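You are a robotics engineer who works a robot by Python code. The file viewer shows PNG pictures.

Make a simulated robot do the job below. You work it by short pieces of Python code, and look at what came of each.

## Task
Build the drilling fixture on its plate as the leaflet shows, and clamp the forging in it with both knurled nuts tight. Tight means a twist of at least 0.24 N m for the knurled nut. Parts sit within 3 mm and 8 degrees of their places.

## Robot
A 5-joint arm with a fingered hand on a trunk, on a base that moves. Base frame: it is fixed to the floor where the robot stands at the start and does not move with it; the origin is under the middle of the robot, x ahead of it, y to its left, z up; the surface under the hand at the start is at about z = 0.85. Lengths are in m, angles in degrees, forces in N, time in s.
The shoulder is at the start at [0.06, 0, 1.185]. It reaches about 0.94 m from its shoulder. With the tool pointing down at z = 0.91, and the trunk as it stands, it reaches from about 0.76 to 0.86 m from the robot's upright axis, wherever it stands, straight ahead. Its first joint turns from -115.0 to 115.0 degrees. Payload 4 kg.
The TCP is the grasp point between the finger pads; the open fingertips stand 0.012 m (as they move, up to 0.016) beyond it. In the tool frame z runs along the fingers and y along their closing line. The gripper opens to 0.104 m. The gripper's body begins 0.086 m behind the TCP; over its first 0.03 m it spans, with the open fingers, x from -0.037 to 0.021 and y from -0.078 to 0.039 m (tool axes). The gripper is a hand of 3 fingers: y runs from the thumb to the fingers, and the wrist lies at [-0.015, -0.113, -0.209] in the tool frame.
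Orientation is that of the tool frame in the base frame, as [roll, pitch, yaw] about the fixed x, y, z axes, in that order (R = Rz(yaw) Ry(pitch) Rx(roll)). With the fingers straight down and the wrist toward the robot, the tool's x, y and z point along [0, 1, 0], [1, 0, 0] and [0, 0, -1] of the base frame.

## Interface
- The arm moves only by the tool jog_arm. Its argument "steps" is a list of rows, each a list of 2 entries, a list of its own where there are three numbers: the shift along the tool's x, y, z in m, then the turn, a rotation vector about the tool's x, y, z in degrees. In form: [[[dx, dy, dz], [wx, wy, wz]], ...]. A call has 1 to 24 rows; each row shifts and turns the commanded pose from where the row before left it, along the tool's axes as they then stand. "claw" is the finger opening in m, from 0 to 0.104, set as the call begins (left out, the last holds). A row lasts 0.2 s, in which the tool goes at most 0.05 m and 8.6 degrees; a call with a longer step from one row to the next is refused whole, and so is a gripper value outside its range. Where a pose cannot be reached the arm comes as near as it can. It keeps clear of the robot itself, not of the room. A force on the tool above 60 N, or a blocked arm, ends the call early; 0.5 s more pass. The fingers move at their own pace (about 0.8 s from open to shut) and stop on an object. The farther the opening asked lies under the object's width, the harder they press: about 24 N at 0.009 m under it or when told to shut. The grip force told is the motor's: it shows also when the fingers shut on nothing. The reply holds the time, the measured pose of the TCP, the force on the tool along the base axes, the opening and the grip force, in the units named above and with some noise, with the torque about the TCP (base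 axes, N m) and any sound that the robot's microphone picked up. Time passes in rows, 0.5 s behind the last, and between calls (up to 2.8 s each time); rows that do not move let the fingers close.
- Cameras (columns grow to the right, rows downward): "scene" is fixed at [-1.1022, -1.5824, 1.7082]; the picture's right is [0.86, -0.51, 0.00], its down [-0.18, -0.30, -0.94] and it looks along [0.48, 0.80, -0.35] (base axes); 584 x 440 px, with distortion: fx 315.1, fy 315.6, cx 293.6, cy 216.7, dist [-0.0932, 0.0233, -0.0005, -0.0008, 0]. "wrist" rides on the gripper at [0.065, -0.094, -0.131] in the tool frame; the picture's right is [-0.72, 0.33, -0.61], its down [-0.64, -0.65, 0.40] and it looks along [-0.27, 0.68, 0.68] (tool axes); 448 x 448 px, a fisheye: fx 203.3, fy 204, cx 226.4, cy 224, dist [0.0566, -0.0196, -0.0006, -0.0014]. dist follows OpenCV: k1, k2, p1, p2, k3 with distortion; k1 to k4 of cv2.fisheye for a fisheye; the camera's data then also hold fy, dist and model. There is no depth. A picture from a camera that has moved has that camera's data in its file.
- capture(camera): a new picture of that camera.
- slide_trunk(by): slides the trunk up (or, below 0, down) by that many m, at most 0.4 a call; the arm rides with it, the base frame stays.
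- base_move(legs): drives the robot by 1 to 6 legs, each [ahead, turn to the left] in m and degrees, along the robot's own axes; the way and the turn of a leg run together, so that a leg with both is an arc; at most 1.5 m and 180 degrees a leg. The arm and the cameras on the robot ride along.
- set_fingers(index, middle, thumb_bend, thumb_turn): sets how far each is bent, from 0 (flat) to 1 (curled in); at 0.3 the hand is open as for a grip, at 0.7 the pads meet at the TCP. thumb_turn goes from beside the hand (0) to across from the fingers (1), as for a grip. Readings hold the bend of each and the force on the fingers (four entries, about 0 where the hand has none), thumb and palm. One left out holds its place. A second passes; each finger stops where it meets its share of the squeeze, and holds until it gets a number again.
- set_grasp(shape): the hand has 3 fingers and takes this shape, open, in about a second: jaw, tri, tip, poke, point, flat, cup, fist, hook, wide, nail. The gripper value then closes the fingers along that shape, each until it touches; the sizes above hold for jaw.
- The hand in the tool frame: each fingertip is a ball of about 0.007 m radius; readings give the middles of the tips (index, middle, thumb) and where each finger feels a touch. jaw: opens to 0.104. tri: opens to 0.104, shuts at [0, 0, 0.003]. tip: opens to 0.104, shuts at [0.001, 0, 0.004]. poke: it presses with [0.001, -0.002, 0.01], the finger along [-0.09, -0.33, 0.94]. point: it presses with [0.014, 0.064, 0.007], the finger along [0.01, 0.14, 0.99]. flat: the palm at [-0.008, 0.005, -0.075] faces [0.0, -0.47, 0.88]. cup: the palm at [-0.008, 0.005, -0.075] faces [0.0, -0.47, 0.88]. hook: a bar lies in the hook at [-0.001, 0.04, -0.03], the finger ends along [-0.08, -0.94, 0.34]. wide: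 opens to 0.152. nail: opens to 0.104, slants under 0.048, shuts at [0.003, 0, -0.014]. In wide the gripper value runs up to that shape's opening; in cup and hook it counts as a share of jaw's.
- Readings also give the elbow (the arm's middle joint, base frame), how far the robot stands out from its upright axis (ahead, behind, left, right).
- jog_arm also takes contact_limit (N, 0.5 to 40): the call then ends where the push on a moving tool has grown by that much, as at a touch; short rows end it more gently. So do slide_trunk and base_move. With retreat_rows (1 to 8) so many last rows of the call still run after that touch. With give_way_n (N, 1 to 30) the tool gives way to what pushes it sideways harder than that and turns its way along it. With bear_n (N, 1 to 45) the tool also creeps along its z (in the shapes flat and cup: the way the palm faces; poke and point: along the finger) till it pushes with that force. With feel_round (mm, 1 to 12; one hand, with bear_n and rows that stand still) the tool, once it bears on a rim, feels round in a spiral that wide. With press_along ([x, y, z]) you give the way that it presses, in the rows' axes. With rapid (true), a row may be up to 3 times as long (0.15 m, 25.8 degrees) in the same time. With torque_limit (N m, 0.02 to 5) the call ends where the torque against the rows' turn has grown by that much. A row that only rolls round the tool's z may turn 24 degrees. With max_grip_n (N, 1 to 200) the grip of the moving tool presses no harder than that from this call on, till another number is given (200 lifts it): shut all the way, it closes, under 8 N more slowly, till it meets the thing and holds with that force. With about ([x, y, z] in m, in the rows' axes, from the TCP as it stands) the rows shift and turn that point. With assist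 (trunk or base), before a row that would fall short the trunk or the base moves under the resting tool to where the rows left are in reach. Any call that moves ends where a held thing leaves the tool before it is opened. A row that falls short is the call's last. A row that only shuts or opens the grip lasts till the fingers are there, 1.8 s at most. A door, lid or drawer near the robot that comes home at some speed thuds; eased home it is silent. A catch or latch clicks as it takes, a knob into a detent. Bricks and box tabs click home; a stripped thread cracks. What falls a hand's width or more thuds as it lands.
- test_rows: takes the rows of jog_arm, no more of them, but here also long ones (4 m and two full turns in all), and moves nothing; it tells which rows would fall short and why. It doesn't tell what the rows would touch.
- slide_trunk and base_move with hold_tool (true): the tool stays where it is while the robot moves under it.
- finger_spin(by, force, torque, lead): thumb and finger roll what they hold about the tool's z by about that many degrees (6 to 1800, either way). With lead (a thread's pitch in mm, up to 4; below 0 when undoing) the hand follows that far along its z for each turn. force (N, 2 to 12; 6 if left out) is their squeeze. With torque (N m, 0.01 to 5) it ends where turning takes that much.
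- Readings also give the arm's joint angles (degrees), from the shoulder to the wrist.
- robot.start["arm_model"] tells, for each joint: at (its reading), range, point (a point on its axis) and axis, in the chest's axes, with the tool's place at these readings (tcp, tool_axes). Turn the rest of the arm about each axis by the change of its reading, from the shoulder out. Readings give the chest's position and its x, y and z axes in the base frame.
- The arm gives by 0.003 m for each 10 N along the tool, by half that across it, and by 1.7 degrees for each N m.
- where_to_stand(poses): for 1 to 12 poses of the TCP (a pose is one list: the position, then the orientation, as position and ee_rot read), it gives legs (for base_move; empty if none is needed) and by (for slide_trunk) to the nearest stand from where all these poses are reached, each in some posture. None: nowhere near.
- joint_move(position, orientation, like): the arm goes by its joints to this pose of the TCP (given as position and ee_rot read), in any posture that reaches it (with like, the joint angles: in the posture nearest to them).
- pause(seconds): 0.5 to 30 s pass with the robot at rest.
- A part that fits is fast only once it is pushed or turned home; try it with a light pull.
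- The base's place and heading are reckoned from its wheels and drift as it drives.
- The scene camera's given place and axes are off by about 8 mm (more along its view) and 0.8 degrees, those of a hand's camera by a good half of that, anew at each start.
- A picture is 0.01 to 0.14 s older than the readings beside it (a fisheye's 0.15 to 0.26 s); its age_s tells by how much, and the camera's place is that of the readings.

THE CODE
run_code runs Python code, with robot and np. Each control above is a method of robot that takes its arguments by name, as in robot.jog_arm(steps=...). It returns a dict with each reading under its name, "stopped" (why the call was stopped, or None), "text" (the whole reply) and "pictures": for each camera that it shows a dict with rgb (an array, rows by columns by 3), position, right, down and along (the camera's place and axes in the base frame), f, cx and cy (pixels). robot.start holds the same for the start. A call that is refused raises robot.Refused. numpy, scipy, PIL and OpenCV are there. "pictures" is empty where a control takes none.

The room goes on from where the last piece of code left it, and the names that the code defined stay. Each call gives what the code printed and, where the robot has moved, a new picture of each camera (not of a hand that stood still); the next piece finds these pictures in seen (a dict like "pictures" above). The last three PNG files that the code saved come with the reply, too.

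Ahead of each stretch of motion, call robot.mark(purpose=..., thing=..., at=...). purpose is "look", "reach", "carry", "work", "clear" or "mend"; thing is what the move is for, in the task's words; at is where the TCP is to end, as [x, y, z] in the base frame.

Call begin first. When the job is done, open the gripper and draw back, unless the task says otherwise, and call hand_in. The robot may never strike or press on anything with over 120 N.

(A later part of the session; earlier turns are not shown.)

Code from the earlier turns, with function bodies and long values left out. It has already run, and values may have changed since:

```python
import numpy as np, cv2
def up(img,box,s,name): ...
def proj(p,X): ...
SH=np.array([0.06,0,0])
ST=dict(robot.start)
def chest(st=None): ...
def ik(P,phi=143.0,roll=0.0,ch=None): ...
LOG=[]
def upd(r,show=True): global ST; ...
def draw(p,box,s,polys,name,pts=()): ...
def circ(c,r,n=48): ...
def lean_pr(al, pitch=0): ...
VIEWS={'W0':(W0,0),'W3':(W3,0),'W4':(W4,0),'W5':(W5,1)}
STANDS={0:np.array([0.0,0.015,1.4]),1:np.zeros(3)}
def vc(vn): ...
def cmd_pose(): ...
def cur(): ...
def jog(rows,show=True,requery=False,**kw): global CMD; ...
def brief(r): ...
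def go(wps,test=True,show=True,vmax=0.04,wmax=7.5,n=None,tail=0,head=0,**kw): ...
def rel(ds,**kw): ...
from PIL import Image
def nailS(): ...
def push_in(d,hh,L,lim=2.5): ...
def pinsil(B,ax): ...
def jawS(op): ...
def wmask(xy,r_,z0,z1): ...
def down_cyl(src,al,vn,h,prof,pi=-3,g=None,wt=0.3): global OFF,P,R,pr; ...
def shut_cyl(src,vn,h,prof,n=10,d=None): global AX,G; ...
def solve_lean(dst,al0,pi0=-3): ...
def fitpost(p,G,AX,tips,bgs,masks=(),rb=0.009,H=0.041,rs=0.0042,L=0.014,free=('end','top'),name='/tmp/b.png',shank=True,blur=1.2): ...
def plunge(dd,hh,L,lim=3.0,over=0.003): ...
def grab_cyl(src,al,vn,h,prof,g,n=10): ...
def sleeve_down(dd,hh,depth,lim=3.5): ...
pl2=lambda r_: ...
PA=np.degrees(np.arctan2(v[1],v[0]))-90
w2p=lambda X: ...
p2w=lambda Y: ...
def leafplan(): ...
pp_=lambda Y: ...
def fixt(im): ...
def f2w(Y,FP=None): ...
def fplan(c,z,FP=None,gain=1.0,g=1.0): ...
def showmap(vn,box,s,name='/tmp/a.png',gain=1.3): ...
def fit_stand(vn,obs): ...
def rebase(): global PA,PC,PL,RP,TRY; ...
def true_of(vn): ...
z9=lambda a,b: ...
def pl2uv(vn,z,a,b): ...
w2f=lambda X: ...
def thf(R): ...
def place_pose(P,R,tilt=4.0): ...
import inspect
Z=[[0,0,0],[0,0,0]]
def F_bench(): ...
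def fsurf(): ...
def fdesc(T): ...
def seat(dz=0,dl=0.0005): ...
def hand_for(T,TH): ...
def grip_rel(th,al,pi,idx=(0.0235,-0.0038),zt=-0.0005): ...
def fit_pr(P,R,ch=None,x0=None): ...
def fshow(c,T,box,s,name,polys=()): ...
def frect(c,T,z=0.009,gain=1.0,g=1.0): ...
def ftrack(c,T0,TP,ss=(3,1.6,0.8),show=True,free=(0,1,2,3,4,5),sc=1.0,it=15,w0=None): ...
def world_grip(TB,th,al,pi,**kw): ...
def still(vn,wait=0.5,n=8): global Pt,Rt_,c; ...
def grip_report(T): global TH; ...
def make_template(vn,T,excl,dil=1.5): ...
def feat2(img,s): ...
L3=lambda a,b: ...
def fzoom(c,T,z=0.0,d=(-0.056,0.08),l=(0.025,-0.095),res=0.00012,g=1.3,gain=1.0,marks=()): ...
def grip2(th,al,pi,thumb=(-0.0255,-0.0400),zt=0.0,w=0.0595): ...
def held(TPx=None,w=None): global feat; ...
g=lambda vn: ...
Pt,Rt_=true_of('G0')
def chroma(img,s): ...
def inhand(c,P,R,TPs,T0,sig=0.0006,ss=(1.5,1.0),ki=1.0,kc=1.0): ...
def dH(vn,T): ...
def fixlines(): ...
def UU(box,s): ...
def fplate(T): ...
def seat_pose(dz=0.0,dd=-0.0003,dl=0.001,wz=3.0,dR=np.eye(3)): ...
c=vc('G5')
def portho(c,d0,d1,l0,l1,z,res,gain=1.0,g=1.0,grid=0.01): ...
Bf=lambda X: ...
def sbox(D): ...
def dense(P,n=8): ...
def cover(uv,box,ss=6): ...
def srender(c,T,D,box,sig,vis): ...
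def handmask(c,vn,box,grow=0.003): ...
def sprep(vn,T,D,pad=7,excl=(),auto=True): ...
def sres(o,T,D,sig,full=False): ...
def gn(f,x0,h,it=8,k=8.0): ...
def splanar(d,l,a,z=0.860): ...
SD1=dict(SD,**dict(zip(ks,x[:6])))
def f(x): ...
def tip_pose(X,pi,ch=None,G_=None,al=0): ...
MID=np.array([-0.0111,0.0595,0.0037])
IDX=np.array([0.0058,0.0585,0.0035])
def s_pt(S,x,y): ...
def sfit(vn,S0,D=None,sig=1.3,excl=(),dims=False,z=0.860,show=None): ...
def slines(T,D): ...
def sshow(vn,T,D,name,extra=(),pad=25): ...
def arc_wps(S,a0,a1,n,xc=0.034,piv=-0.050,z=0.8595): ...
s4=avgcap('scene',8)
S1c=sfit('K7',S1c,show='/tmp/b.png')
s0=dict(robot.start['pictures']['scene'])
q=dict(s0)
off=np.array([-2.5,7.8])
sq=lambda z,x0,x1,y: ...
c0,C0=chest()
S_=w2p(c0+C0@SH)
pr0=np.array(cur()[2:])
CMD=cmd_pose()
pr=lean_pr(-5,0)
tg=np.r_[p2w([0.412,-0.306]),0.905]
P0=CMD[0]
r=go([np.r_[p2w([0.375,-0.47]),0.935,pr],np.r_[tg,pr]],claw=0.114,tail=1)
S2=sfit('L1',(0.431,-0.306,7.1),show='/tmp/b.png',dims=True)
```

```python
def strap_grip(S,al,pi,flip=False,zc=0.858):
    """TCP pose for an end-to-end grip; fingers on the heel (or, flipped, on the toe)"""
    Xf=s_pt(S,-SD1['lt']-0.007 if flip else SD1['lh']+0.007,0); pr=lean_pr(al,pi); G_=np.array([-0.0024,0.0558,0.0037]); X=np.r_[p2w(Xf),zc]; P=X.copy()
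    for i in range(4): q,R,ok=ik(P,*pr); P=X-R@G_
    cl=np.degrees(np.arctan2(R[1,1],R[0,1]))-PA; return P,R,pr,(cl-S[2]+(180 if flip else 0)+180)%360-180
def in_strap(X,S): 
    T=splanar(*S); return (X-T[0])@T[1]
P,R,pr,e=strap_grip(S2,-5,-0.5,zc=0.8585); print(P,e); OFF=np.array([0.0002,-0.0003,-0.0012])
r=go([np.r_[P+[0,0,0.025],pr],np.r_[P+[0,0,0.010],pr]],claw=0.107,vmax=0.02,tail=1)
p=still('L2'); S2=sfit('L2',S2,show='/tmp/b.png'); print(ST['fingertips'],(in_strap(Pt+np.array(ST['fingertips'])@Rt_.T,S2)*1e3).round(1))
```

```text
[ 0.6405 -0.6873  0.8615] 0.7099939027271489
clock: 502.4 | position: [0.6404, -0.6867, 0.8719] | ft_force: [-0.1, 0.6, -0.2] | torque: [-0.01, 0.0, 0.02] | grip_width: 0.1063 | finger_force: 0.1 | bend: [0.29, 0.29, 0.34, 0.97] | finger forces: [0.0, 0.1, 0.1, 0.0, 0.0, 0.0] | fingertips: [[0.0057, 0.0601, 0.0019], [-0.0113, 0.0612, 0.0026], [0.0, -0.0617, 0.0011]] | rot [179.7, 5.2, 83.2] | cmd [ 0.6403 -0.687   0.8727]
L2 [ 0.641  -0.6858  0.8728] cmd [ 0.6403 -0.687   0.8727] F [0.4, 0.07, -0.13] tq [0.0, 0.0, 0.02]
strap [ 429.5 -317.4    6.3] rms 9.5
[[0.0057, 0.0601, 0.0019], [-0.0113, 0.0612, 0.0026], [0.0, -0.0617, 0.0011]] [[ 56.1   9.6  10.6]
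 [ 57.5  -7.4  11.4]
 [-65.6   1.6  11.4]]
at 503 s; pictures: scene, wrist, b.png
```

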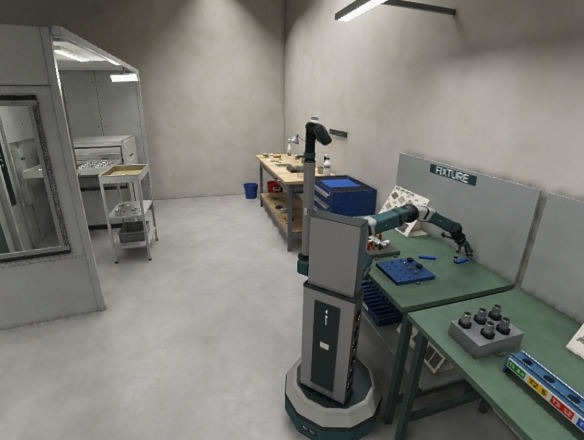

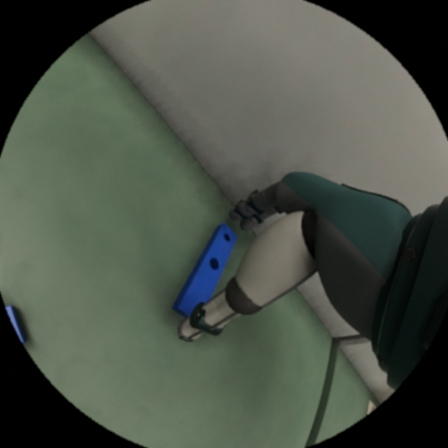

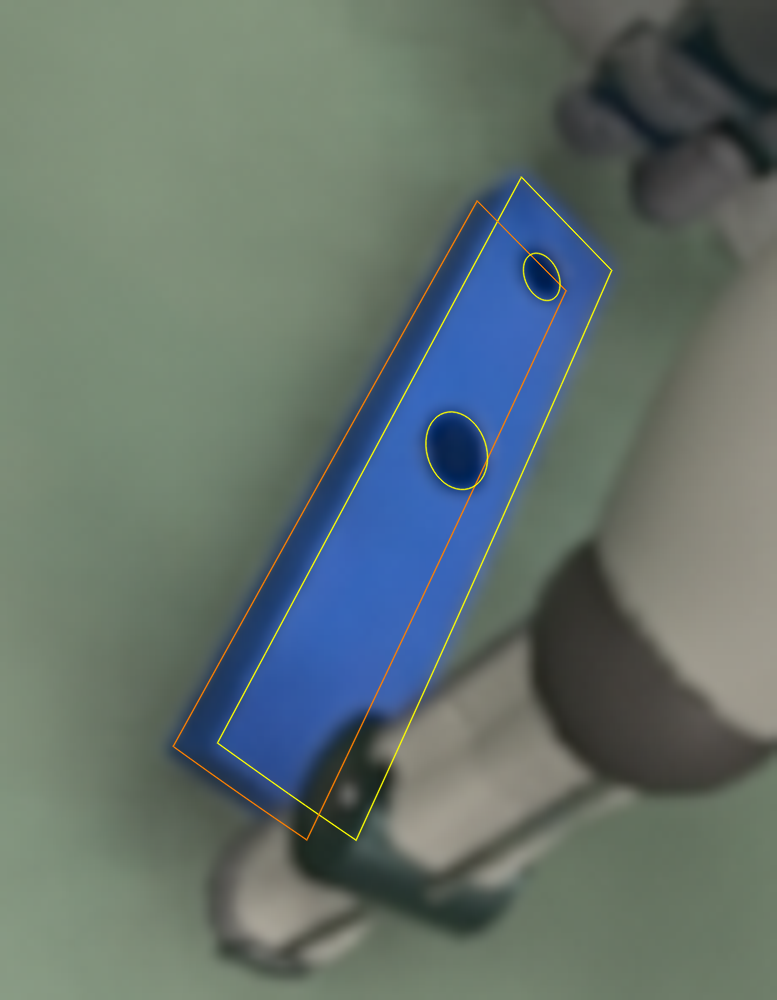

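```python
sh=splanar(*S2)[1]@[0.0013,-0.0011,0]
r=rel([sh*.5+[0,0,-0.003]]*2+[[0,0,-0.0025]]*2+[[0,0,-0.0012]]*6,contact_limit=2)
print(ST['touch'])
r=jog([Z]*4,claw=0.085,max_grip_n=14)
p=still('L3',wait=0); S2d=sfit('L3',S2,show='/tmp/b.png'); print((in_strap(Pt+np.array(ST['fingertips'])@Rt_.T,S2d)*1e3).round(1))
```

```text
clock: 505.3 | position: [0.6419, -0.6884, 0.8597] | ft_force: [0.3, 0.5, 1.7] | torque: [-0.03, -0.07, -0.03] | grip_width: 0.1065 | finger_force: 0.1 | bend: [0.29, 0.29, 0.34, 0.97] | finger forces: [0.0, 0.6, 0.0, 0.0, 0.1, 0.0] | fingertips: [[0.0057, 0.0601, 0.0019], [-0.0113, 0.0612, 0.0026], [0.0, -0.0617, 0.0011]] | touch: [-, [-0.0074, 0.063, 0.0116], -] | stopped in row 9: the force on the tool changed by as much as was asked; the commanded pose now lies on the row's line, as far along as the tool got | rot [179.7, 5.2, 83.0] | cmd [ 0.6415 -0.6879  0.8584]
[None, [-0.0074, 0.063, 0.0116], None]
clock: 506.4 | position: [0.6426, -0.6877, 0.8597] | ft_force: [-0.5, -0.1, 3.4] | mean force: [-0.37, 0.2, 2.23] | torque: [0.02, -0.02, 0.02] | grip_width: 0.0926 | finger_force: 14.2 | bend: [0.33, 0.36, 0.33, 0.98] | finger forces: [13.0, 3.5, 0.1, 0.1, 13.9, 0.1] | fingertips: [[0.0061, 0.0564, 0.0047], [-0.0121, 0.0507, 0.0043], [0.0001, -0.0536, 0.0034]] | touch: [[0.0074, 0.0505, -0.0008], [-0.0094, 0.0508, 0.0058], [-0.0004, -0.0477, -0.0008]] | rot [179.6, 5.2, 83.1] | cmd [ 0.6415 -0.6879  0.8584]
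L3 [ 0.6419 -0.6881  0.8603] cmd [ 0.6415 -0.6879  0.8584] F [-0.37, 0.2, 2.23] tq [0.02, -0.02, 0.02]
strap [ 432.1 -317.2    5.7] rms 20.4
[[ 50.9   7.9  -4.7]
 [ 45.6 -10.4  -2.6]
 [-58.9  -0.9  -3.4]]
at 506 s; pictures: scene, wrist, b.png
```

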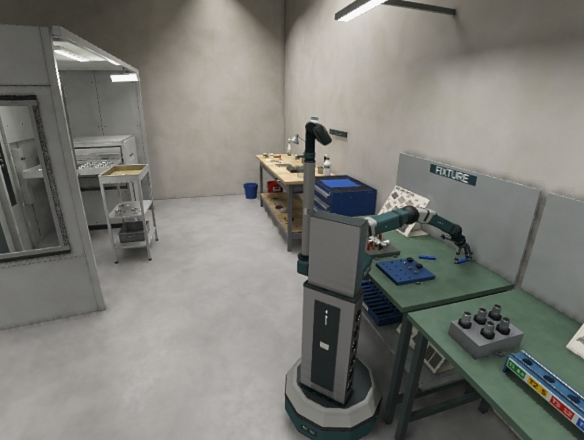

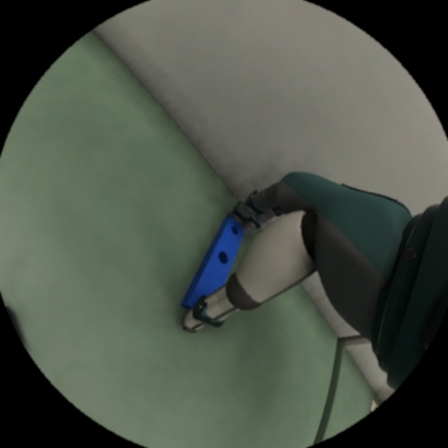

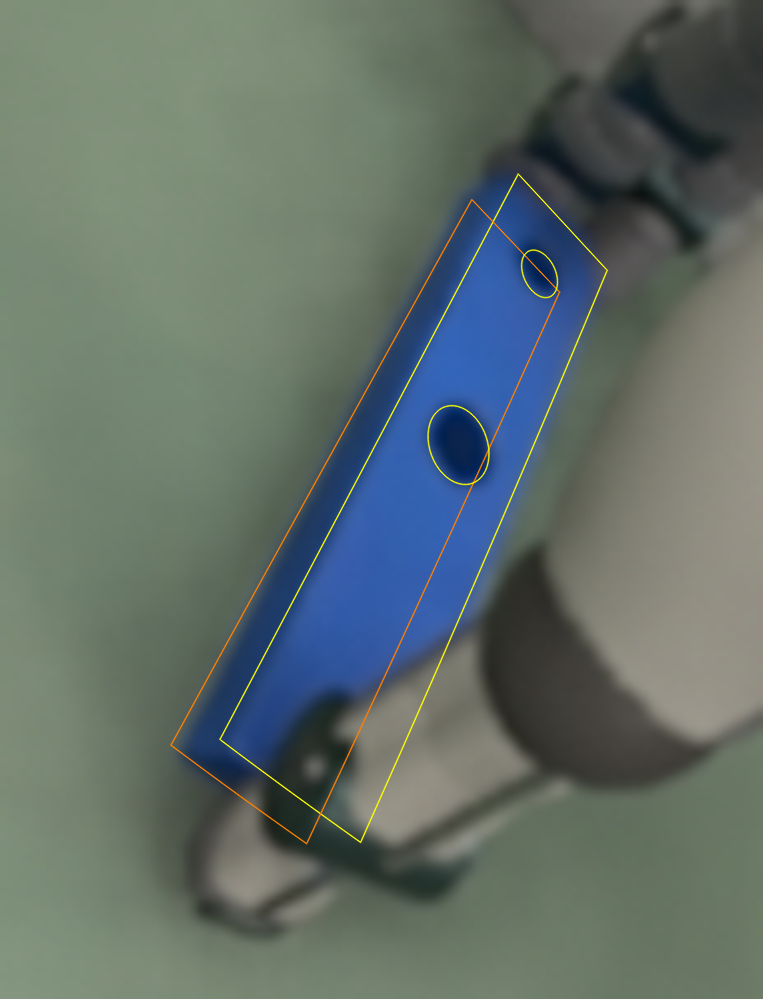

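```python
robot.mark(purpose='carry',thing='strap',at=(CMD[0]+[0,0,0.025]).tolist())
r=rel([[0,0,0.003],[-0.001,0,0.005],[-0.003,0,0.007],[-0.003,0,0.006],[-0.001,0,0.003]]+[[0,0,0]]*3)
p=still('L4',wait=0); up(np.clip((p['rgbf']/255)**.75*290,0,255).astype(np.uint8),(165,195,275,345),7,'/tmp/a.png')
```

```text
clock: 508.2 | position: [0.634, -0.688, 0.8825] | ft_force: [-0.2, -0.5, -0.9] | mean force: [-0.66, -0.02, -0.21] | torque: [-0.03, -0.01, -0.01] | grip_width: 0.0794 | finger_force: 12.3 | bend: [0.42, 0.4, 0.41, 0.99] | finger forces: [0.0, 0.1, 0.0, 0.0, 0.0, 0.0] | fingertips: [[0.0057, 0.0426, 0.0041], [-0.0107, 0.0459, 0.0042], [0.0009, -0.0382, 0.0043]] | stopped in row 7: the held thing left the tool; the commanded pose is now the measured one | rot [179.7, 5.1, 83.1] | cmd [ 0.6333 -0.6885  0.883 ]
L4 [ 0.6342 -0.6885  0.8841] cmd [ 0.6333 -0.6885  0.883 ] F [-0.66, -0.02, -0.21] tq [-0.03, -0.01, -0.01]
at 508 s; pictures: scene, wrist, a.png
```

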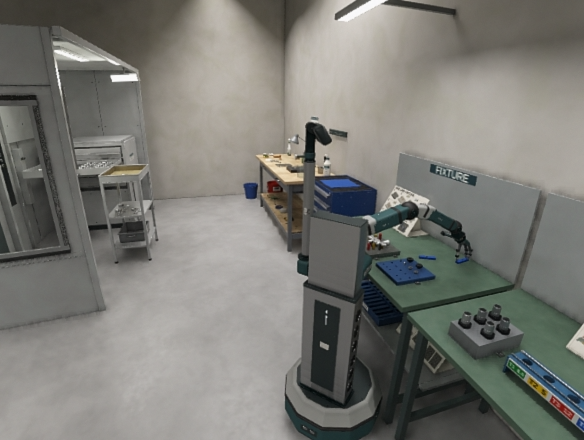

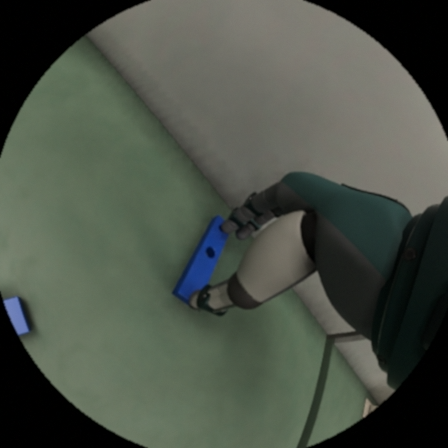

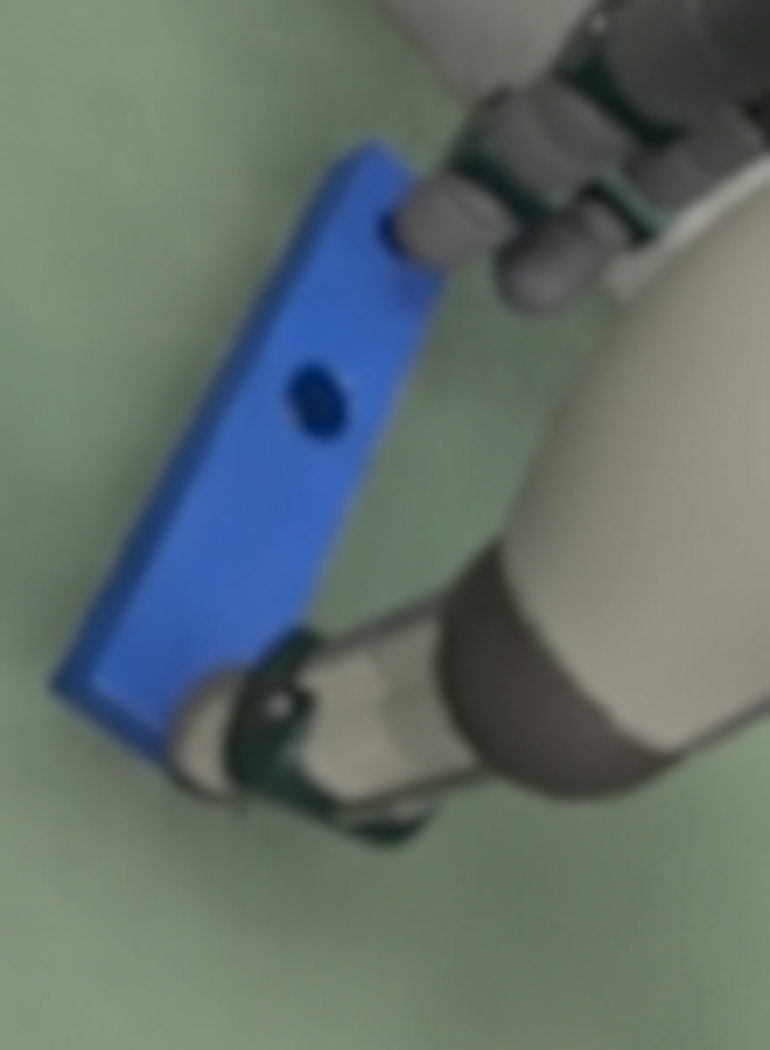

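```python
EXT=[[(186,296),(196,283),(209,280),(226,270),(240,240),(300,240),(300,340),(190,330)],[(219,226),(224,217),(240,195),(290,195),(290,245),(238,242)]]
S2e=sfit('L4',(0.435,-0.305,6),excl=EXT,show='/tmp/a.png')
def toolside(vn,x,y0=-0.09,y1=0.09,z0=-0.10,z1=0.03,res=0.00018):
    c=vc(vn); P,R=true_of(vn); Yg,Zg=np.meshgrid(np.arange(y0,y1,res),np.arange(z0,z1,res)); X=P+np.c_[np.full(Yg.size,x),Yg.ravel(),Zg.ravel()]@R.T; uv=proj(c,X).astype(np.float32)
    im=np.ascontiguousarray(cv2.remap(np.clip((c['rgbf']/255)**.65*300,0,255).astype(np.float32),uv[:,0].reshape(Yg.shape),uv[:,1].reshape(Yg.shape),cv2.INTER_CUBIC).clip(0,255).astype(np.uint8))
    for a in np.arange(-0.09,0.091,0.01):
        for b in np.arange(-0.1,0.031,0.01): cv2.drawMarker(im,(int((a-y0)/res),int((b-z0)/res)),(255,0,0) if abs(a)>1e-6 and abs(b)>1e-6 else (255,255,0),cv2.MARKER_CROSS,5,1)
    return im
Image.fromarray(np.vstack([toolside('L2',0.004),toolside('L3',0.004)])).save('/tmp/b.png')
```

```text
strap [ 437.5 -316.7    8.5] rms 6.9
at 508 s; pictures: a.png, b.png
```

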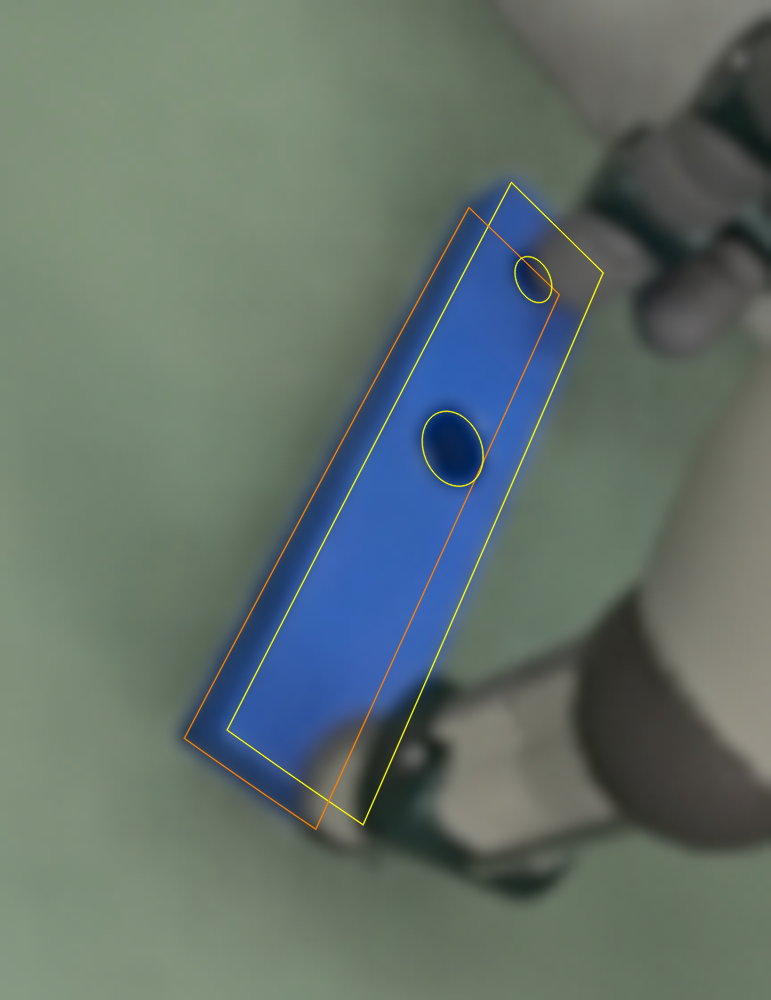

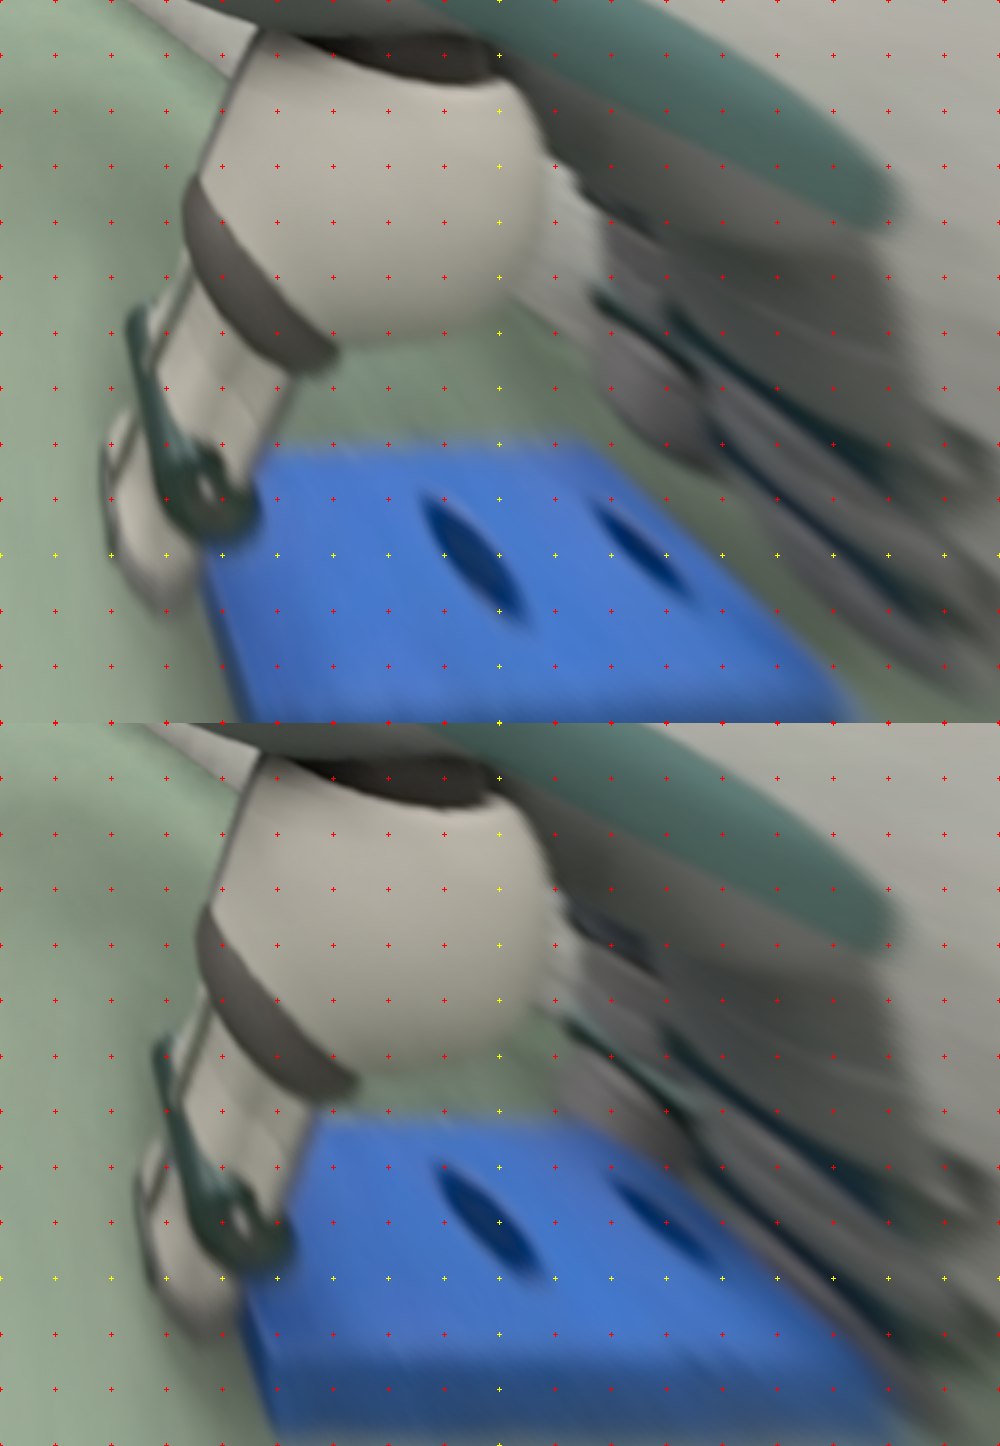

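```python
last=None
for l_ in LOG:
    if l_.get('shape')=='nail' and (l_['fingertips']!=last or 'touch' in l_): print(l_['clock'],l_['position'][2],l_['ee_rot'],l_['grip_width'],l_['fingertips'],l_.get('touch'),l_['finger forces']); last=l_['fingertips']
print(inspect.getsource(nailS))
n=0
for l_ in LOG:
    if l_.get('shape')=='tip' and 0.012<l_['grip_width']<0.034 and l_['fingertips']!=last and n<16: print(l_['clock'],l_['grip_width'],l_['fingertips'],l_.get('touch'),l_['finger forces']); last=l_['fingertips']; n+=1
print([k for k,v in VIEWS.items()])
c0,C0=chest()
for al in(-30,-35,-40,-45,-50):
  for pi in (0,5):
    P=np.r_[p2w([0.42,-0.31]),0.86]; q,R,ok=ik(P,*lean_pr(al,pi)); S_=w2p(c0+C0@SH); b=np.degrees(np.arctan2(*(w2p(P)-S_)[::-1])); P2=np.r_[p2w(S_+[0.55,0]),0.92]; R2=ik(P2,*lean_pr(al,pi))[1]
    print(al,pi,q.round(0),'offset %.1f %.1f'%(np.degrees(np.arctan2(R[1,1],R[0,1]))-PA-b,np.degrees(np.arctan2(R2[1,1],R2[0,1]))-PA),'cam',(R@[0.065,-0.094,-0.131]).round(3))
```

```text
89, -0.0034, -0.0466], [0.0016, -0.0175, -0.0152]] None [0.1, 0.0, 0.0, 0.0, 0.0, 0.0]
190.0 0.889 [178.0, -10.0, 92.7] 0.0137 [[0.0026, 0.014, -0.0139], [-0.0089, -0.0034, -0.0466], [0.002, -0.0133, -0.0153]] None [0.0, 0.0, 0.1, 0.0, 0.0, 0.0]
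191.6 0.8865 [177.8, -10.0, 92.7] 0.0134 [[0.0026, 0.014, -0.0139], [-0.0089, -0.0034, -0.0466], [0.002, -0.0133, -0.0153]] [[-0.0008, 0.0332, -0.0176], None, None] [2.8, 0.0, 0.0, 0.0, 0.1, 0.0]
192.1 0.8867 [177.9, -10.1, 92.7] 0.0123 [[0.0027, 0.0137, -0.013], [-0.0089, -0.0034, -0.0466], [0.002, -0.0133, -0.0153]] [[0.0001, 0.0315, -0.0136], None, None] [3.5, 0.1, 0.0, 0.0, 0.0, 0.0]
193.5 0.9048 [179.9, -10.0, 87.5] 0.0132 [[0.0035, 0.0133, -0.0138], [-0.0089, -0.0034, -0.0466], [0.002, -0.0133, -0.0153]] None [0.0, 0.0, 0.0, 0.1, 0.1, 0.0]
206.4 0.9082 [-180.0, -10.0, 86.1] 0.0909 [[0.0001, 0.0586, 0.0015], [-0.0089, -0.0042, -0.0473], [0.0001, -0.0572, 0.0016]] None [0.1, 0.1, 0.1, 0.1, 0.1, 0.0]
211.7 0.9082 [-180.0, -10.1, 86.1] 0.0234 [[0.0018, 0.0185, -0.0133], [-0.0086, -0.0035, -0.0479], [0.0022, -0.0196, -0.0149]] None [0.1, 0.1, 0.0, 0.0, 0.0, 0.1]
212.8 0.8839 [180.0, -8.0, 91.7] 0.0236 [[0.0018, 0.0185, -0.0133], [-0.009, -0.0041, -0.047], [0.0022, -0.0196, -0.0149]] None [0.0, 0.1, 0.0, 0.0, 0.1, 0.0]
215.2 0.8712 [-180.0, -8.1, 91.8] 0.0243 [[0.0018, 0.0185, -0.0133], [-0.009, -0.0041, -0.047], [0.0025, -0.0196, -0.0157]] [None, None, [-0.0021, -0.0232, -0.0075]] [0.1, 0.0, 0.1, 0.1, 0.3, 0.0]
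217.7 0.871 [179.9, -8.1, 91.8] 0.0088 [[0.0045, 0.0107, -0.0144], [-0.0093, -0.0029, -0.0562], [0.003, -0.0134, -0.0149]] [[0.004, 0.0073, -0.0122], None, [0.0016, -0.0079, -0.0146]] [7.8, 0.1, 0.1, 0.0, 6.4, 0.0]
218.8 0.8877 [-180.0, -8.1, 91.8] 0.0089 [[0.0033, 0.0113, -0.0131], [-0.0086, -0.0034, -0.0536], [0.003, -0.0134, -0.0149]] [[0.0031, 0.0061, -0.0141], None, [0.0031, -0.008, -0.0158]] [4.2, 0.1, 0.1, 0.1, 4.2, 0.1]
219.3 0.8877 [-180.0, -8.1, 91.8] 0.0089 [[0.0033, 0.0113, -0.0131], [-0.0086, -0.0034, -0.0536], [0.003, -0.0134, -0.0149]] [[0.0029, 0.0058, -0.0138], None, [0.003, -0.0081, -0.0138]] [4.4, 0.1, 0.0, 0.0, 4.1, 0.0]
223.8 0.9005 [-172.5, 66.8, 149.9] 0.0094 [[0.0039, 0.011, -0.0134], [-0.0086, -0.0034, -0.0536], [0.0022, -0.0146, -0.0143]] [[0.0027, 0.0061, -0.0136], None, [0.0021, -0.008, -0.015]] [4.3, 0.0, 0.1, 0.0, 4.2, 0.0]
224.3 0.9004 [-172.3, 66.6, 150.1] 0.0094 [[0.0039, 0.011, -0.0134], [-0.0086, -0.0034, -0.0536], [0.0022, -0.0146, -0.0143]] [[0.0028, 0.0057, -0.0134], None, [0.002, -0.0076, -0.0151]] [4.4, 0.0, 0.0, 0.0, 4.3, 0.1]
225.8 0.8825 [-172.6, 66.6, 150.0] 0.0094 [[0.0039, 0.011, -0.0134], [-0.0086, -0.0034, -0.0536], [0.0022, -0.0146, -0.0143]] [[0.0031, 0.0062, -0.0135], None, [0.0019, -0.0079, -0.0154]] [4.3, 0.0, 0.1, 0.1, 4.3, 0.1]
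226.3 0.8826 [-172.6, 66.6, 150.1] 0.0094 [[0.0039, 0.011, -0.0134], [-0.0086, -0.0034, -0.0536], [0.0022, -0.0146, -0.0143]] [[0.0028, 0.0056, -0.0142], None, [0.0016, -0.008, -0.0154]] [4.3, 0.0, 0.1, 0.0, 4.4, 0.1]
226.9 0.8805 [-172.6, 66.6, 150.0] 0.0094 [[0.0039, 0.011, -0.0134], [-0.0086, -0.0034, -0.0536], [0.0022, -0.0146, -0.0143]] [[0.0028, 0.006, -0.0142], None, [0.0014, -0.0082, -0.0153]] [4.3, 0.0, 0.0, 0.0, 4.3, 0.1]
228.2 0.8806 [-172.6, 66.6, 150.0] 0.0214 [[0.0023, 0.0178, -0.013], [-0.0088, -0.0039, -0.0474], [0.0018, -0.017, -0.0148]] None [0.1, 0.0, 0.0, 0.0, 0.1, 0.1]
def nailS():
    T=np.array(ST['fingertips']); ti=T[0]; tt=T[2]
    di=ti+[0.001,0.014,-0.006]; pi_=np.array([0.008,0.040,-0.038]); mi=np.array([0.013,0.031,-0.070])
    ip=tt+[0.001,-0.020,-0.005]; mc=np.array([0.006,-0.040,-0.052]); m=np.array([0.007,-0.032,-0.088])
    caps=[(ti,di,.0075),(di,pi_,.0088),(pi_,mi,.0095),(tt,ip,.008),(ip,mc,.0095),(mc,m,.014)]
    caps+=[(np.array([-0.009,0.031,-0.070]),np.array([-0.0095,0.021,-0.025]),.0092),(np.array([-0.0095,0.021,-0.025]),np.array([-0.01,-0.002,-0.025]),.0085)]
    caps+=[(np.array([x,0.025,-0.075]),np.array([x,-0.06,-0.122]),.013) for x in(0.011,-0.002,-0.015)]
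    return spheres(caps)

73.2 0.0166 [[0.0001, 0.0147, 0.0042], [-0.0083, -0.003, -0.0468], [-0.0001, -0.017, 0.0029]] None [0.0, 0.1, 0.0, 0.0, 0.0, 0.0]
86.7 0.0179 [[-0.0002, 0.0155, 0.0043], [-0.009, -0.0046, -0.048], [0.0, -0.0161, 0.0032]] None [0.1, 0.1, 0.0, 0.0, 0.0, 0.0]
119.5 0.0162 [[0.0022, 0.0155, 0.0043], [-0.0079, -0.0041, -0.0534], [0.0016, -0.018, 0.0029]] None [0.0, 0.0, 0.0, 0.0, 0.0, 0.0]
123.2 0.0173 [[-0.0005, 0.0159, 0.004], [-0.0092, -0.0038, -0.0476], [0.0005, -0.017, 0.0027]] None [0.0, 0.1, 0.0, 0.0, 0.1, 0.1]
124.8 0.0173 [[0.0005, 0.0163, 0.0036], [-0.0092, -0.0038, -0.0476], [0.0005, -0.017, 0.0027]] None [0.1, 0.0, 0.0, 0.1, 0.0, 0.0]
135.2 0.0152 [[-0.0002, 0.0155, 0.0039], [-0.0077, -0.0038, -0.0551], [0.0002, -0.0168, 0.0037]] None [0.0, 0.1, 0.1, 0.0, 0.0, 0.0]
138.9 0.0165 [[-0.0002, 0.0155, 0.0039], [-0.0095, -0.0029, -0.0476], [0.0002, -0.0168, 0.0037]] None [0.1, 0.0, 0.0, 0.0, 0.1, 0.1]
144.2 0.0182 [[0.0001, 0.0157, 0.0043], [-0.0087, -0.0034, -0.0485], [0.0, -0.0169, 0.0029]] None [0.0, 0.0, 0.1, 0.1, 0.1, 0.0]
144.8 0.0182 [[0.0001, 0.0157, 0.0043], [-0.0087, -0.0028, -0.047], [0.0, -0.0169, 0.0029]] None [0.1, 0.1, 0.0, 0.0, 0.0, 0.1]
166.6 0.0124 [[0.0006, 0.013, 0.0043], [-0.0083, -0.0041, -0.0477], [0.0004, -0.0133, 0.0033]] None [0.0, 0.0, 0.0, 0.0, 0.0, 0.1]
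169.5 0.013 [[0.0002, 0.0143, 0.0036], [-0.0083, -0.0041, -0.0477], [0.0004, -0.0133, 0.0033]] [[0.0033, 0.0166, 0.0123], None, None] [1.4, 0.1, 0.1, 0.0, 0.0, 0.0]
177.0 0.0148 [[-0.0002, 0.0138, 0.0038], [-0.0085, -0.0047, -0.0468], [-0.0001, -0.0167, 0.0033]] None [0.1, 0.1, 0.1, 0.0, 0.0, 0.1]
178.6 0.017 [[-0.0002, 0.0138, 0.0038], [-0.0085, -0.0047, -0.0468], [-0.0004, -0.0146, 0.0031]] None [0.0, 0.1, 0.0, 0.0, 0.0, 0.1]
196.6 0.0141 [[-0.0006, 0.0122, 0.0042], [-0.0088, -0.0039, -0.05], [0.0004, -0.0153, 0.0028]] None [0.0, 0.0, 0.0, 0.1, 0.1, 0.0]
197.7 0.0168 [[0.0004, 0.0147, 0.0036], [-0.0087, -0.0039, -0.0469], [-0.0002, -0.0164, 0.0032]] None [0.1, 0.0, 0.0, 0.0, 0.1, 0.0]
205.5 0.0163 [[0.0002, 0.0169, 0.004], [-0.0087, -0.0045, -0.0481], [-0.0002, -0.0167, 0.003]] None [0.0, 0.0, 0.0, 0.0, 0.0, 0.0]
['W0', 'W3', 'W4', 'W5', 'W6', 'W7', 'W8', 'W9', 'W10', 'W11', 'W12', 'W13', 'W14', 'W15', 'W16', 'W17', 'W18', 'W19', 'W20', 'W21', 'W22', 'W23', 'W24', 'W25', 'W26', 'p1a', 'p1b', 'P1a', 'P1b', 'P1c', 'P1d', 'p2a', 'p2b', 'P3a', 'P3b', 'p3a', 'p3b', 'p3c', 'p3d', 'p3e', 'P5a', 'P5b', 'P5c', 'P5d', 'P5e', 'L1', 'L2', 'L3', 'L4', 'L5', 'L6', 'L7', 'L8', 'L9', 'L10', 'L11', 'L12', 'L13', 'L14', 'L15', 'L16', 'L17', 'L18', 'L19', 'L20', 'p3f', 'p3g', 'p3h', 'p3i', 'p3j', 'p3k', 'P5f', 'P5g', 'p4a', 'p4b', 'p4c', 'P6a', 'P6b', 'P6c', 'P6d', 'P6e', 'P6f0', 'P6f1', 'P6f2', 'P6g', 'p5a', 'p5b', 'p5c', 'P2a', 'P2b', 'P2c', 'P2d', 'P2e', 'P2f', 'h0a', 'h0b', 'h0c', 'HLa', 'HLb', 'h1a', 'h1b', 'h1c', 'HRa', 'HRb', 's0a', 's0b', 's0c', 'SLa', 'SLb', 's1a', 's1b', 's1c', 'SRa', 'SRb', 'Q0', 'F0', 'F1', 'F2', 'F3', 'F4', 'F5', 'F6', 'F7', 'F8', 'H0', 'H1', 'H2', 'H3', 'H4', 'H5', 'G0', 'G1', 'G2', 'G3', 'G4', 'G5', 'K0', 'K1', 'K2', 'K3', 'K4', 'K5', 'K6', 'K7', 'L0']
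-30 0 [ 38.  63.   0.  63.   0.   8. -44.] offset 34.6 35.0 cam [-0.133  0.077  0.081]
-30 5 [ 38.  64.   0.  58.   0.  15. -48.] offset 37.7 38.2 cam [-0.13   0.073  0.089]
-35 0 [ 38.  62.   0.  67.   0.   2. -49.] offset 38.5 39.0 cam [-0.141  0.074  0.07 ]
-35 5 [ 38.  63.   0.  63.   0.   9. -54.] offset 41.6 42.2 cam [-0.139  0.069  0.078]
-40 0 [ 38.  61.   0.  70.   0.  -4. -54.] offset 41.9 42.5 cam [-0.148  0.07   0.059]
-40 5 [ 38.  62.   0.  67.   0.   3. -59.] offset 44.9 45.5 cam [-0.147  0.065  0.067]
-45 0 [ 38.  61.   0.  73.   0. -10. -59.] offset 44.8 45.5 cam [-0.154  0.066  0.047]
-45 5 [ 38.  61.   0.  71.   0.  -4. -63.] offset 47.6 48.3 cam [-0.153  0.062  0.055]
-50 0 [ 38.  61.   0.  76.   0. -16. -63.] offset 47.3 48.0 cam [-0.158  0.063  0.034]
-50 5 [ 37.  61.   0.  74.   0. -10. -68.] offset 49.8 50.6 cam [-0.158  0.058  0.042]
at 508 s; pictures: none, as the robot has not moved
```

```python
p=still('M0'); EXT=[[(186,296),(196,283),(209,280),(226,270),(240,240),(300,240),(300,340),(190,330)],[(219,226),(224,215),(240,195),(290,195),(290,245),(238,242)]]
S2=sfit('M0',(0.432,-0.317,8),excl=EXT,show='/tmp/a.png'); print(ST['fingertips'])
```

```text
M0 [ 0.6342 -0.6885  0.8841] cmd [ 0.6333 -0.6885  0.883 ] F [-0.03, -0.23, -0.05] tq [0.01, 0.01, -0.01]
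strap [ 437.6 -316.8    8.5] rms 7.5
[[0.0058, 0.0489, 0.0041], [-0.0112, 0.0489, 0.0041], [0.0003, -0.0485, 0.0037]]
at 509 s; pictures: scene, wrist, a.png
```

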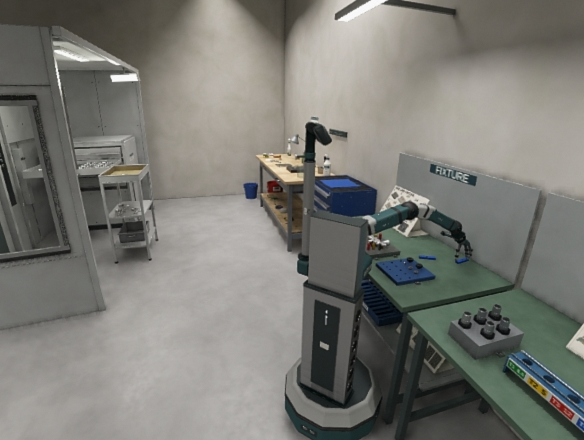

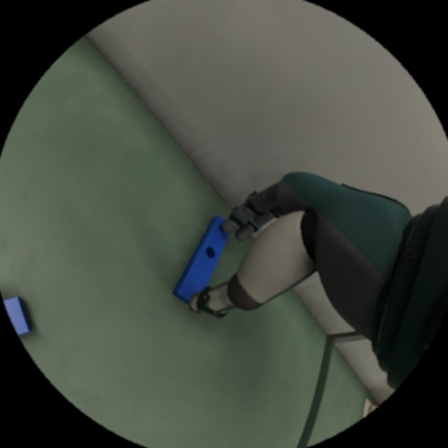

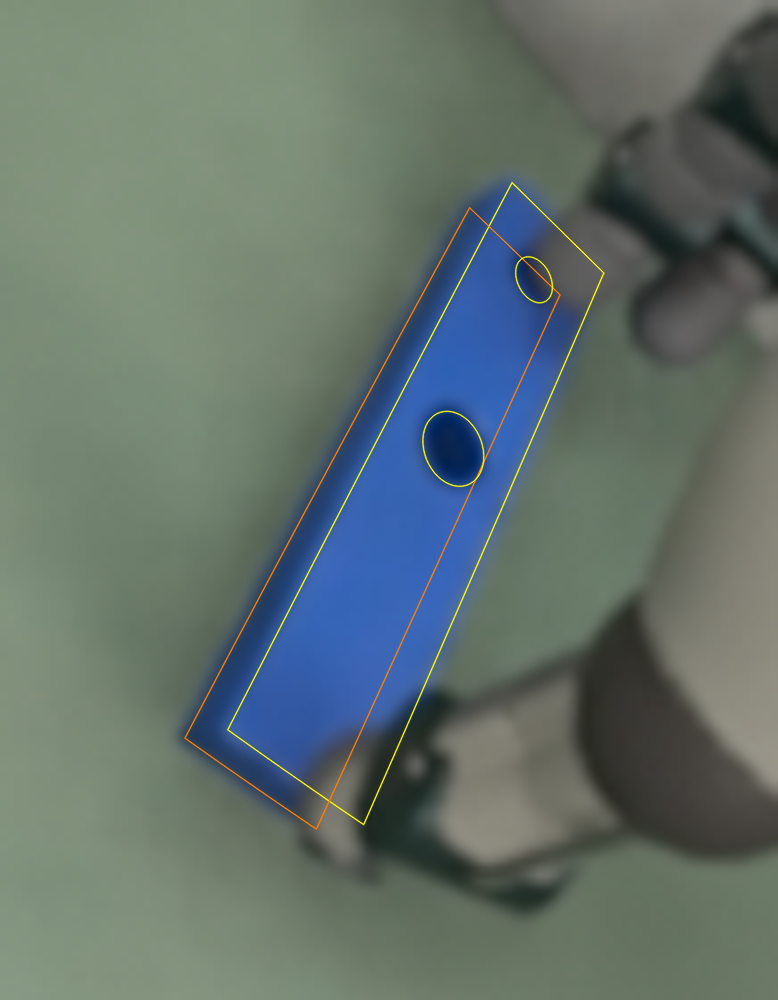

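```python
import inspect
from PIL import Image
p=still('m1',0)
Image.fromarray(np.asarray(c['rgb']).astype(np.uint8)).resize((896,896),Image.LANCZOS).save('/tmp/a.png')
s=robot.capture(camera='scene')
sc=s['pictures']['scene'] if 'pictures' in s else s
Image.fromarray(sc['rgb']).resize((1168,880),Image.LANCZOS).save('/tmp/b.png')
print(ST['fingertips'],ST['bend'],ST['joint angles'])
print(MID,IDX,S2,SD1)
```

```text
m1 [ 0.6342 -0.6885  0.8841] cmd [ 0.6333 -0.6885  0.883 ] F [-0.03, -0.23, -0.05] tq [0.01, 0.01, -0.01]
[[0.0058, 0.0489, 0.0041], [-0.0112, 0.0489, 0.0041], [0.0003, -0.0485, 0.0037]] [0.37, 0.38, 0.36, 0.99] [40.8, 64.8, 0.0, 51.5, 0.0, 26.0, -8.5]
[-0.0111  0.0595  0.0037] [0.0058 0.0585 0.0035] (np.float64(0.43757599018288307), np.float64(-0.31675250790966536), np.float64(8.466228507095629)) {'lh': 0.0457, 'lt': 0.052, 'w': 0.0214, 't': 0.0105, 'hh': 0.0339, 'r1': 0.0053, 'r2': 0.0037}
at 509 s; pictures: a.png, b.png
```

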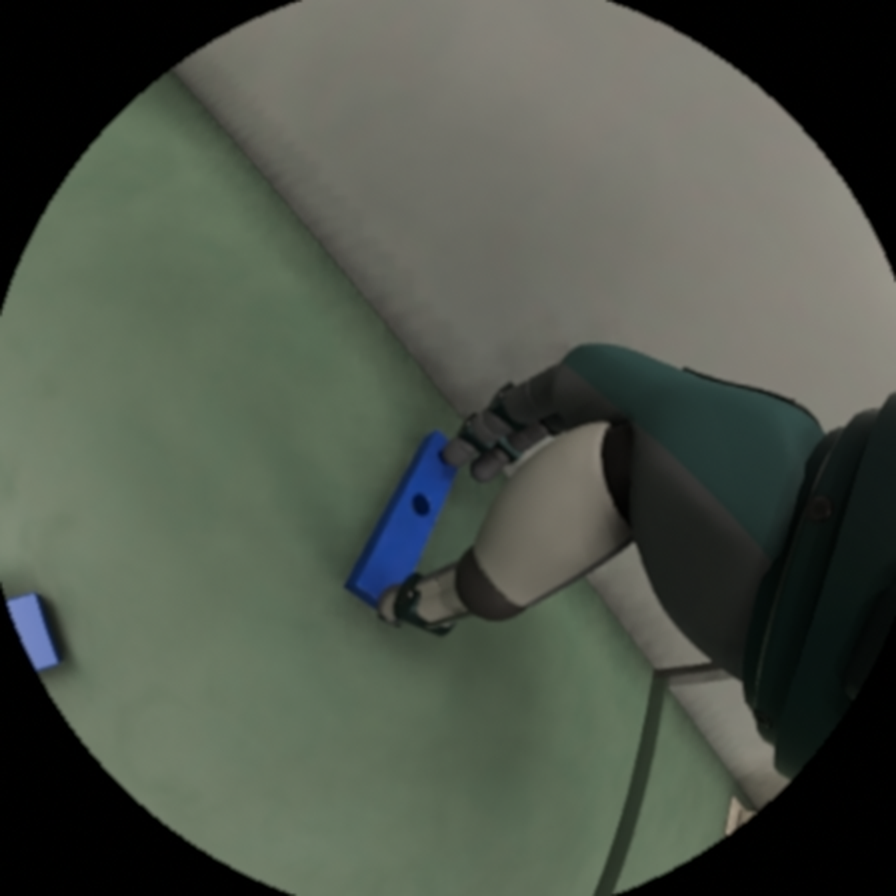

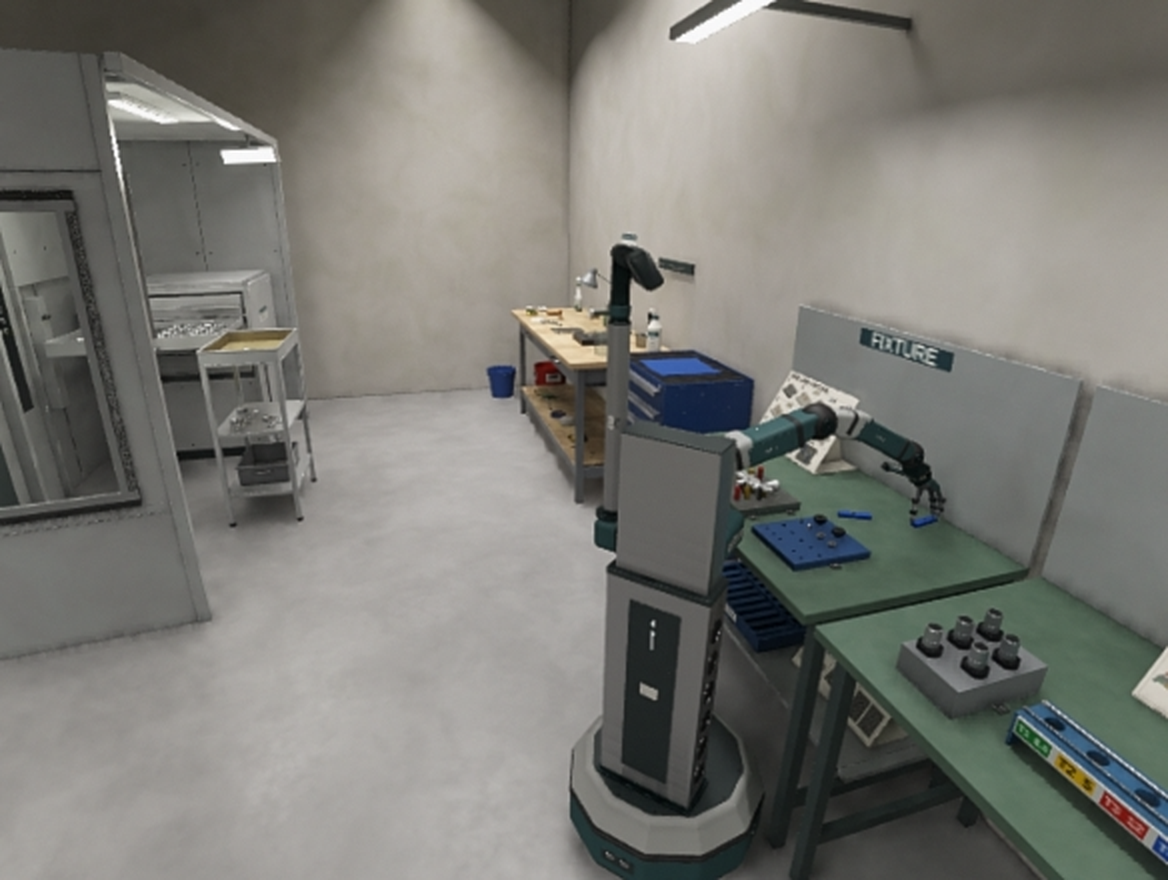

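```python
IDX0=np.array([0.006,0.007,0.004])
def push_wps(S,a0,a1,n,xc=-0.042,piv=0.032,z=0.8592,gap=0.0,pi=0):
    C=s_pt(S,piv,0); out=[]
    for a in np.linspace(a0,a1,n):
        X=s_pt((*C,S[2]+a),xc-piv,-0.0177-gap); P,R,pr,q,ok=tip_pose(np.r_[p2w(X),z],pi,G_=IDX0); out.append(np.r_[P,pr]); 
        print(X.round(4),q.round(1),ok)
    return out
S2n=sfit('m1',S2,excl=[[(218,215),(230,205),(270,180),(280,240),(235,245),(222,235)],[(186,295),(200,286),(235,270),(240,320),(195,315)]],show='/tmp/a.png')
w0=push_wps(S2n,0,0,1,gap=0.007)
W=push_wps(S2n,0,-53,6)
print(cur()[2:],w0)
```

```text
strap [ 437.6 -316.7    8.4] rms 6.0
[ 0.3997 -0.3473] [43.9 61.1  0.  62.5  0.  19.4 -0. ] True
[ 0.3987 -0.3404] [43.4 60.9  0.  62.9  0.  19.2 -0. ] True
[ 0.3947 -0.3269] [42.3 60.1  0.  64.4  0.  18.4 -0. ] True
[ 0.3932 -0.313 ] [41.3 59.9  0.  64.9  0.  18.2 -0. ] True
[ 0.3943 -0.2989] [40.2 60.2  0.  64.3  0.  18.5 -0. ] True
[ 0.398  -0.2854] [39.2 61.1  0.  62.6  0.  19.3 -0. ] True
[ 0.4041 -0.2727] [38.2 62.5  0.  59.8  0.  20.7 -0. ] True
(np.float64(142.2997295589422), np.float64(-8.537764698558485)) [array([  0.5998,  -0.7147,   0.8632, 142.9946,  -0.0012])]
at 509 s; pictures: a.png
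```

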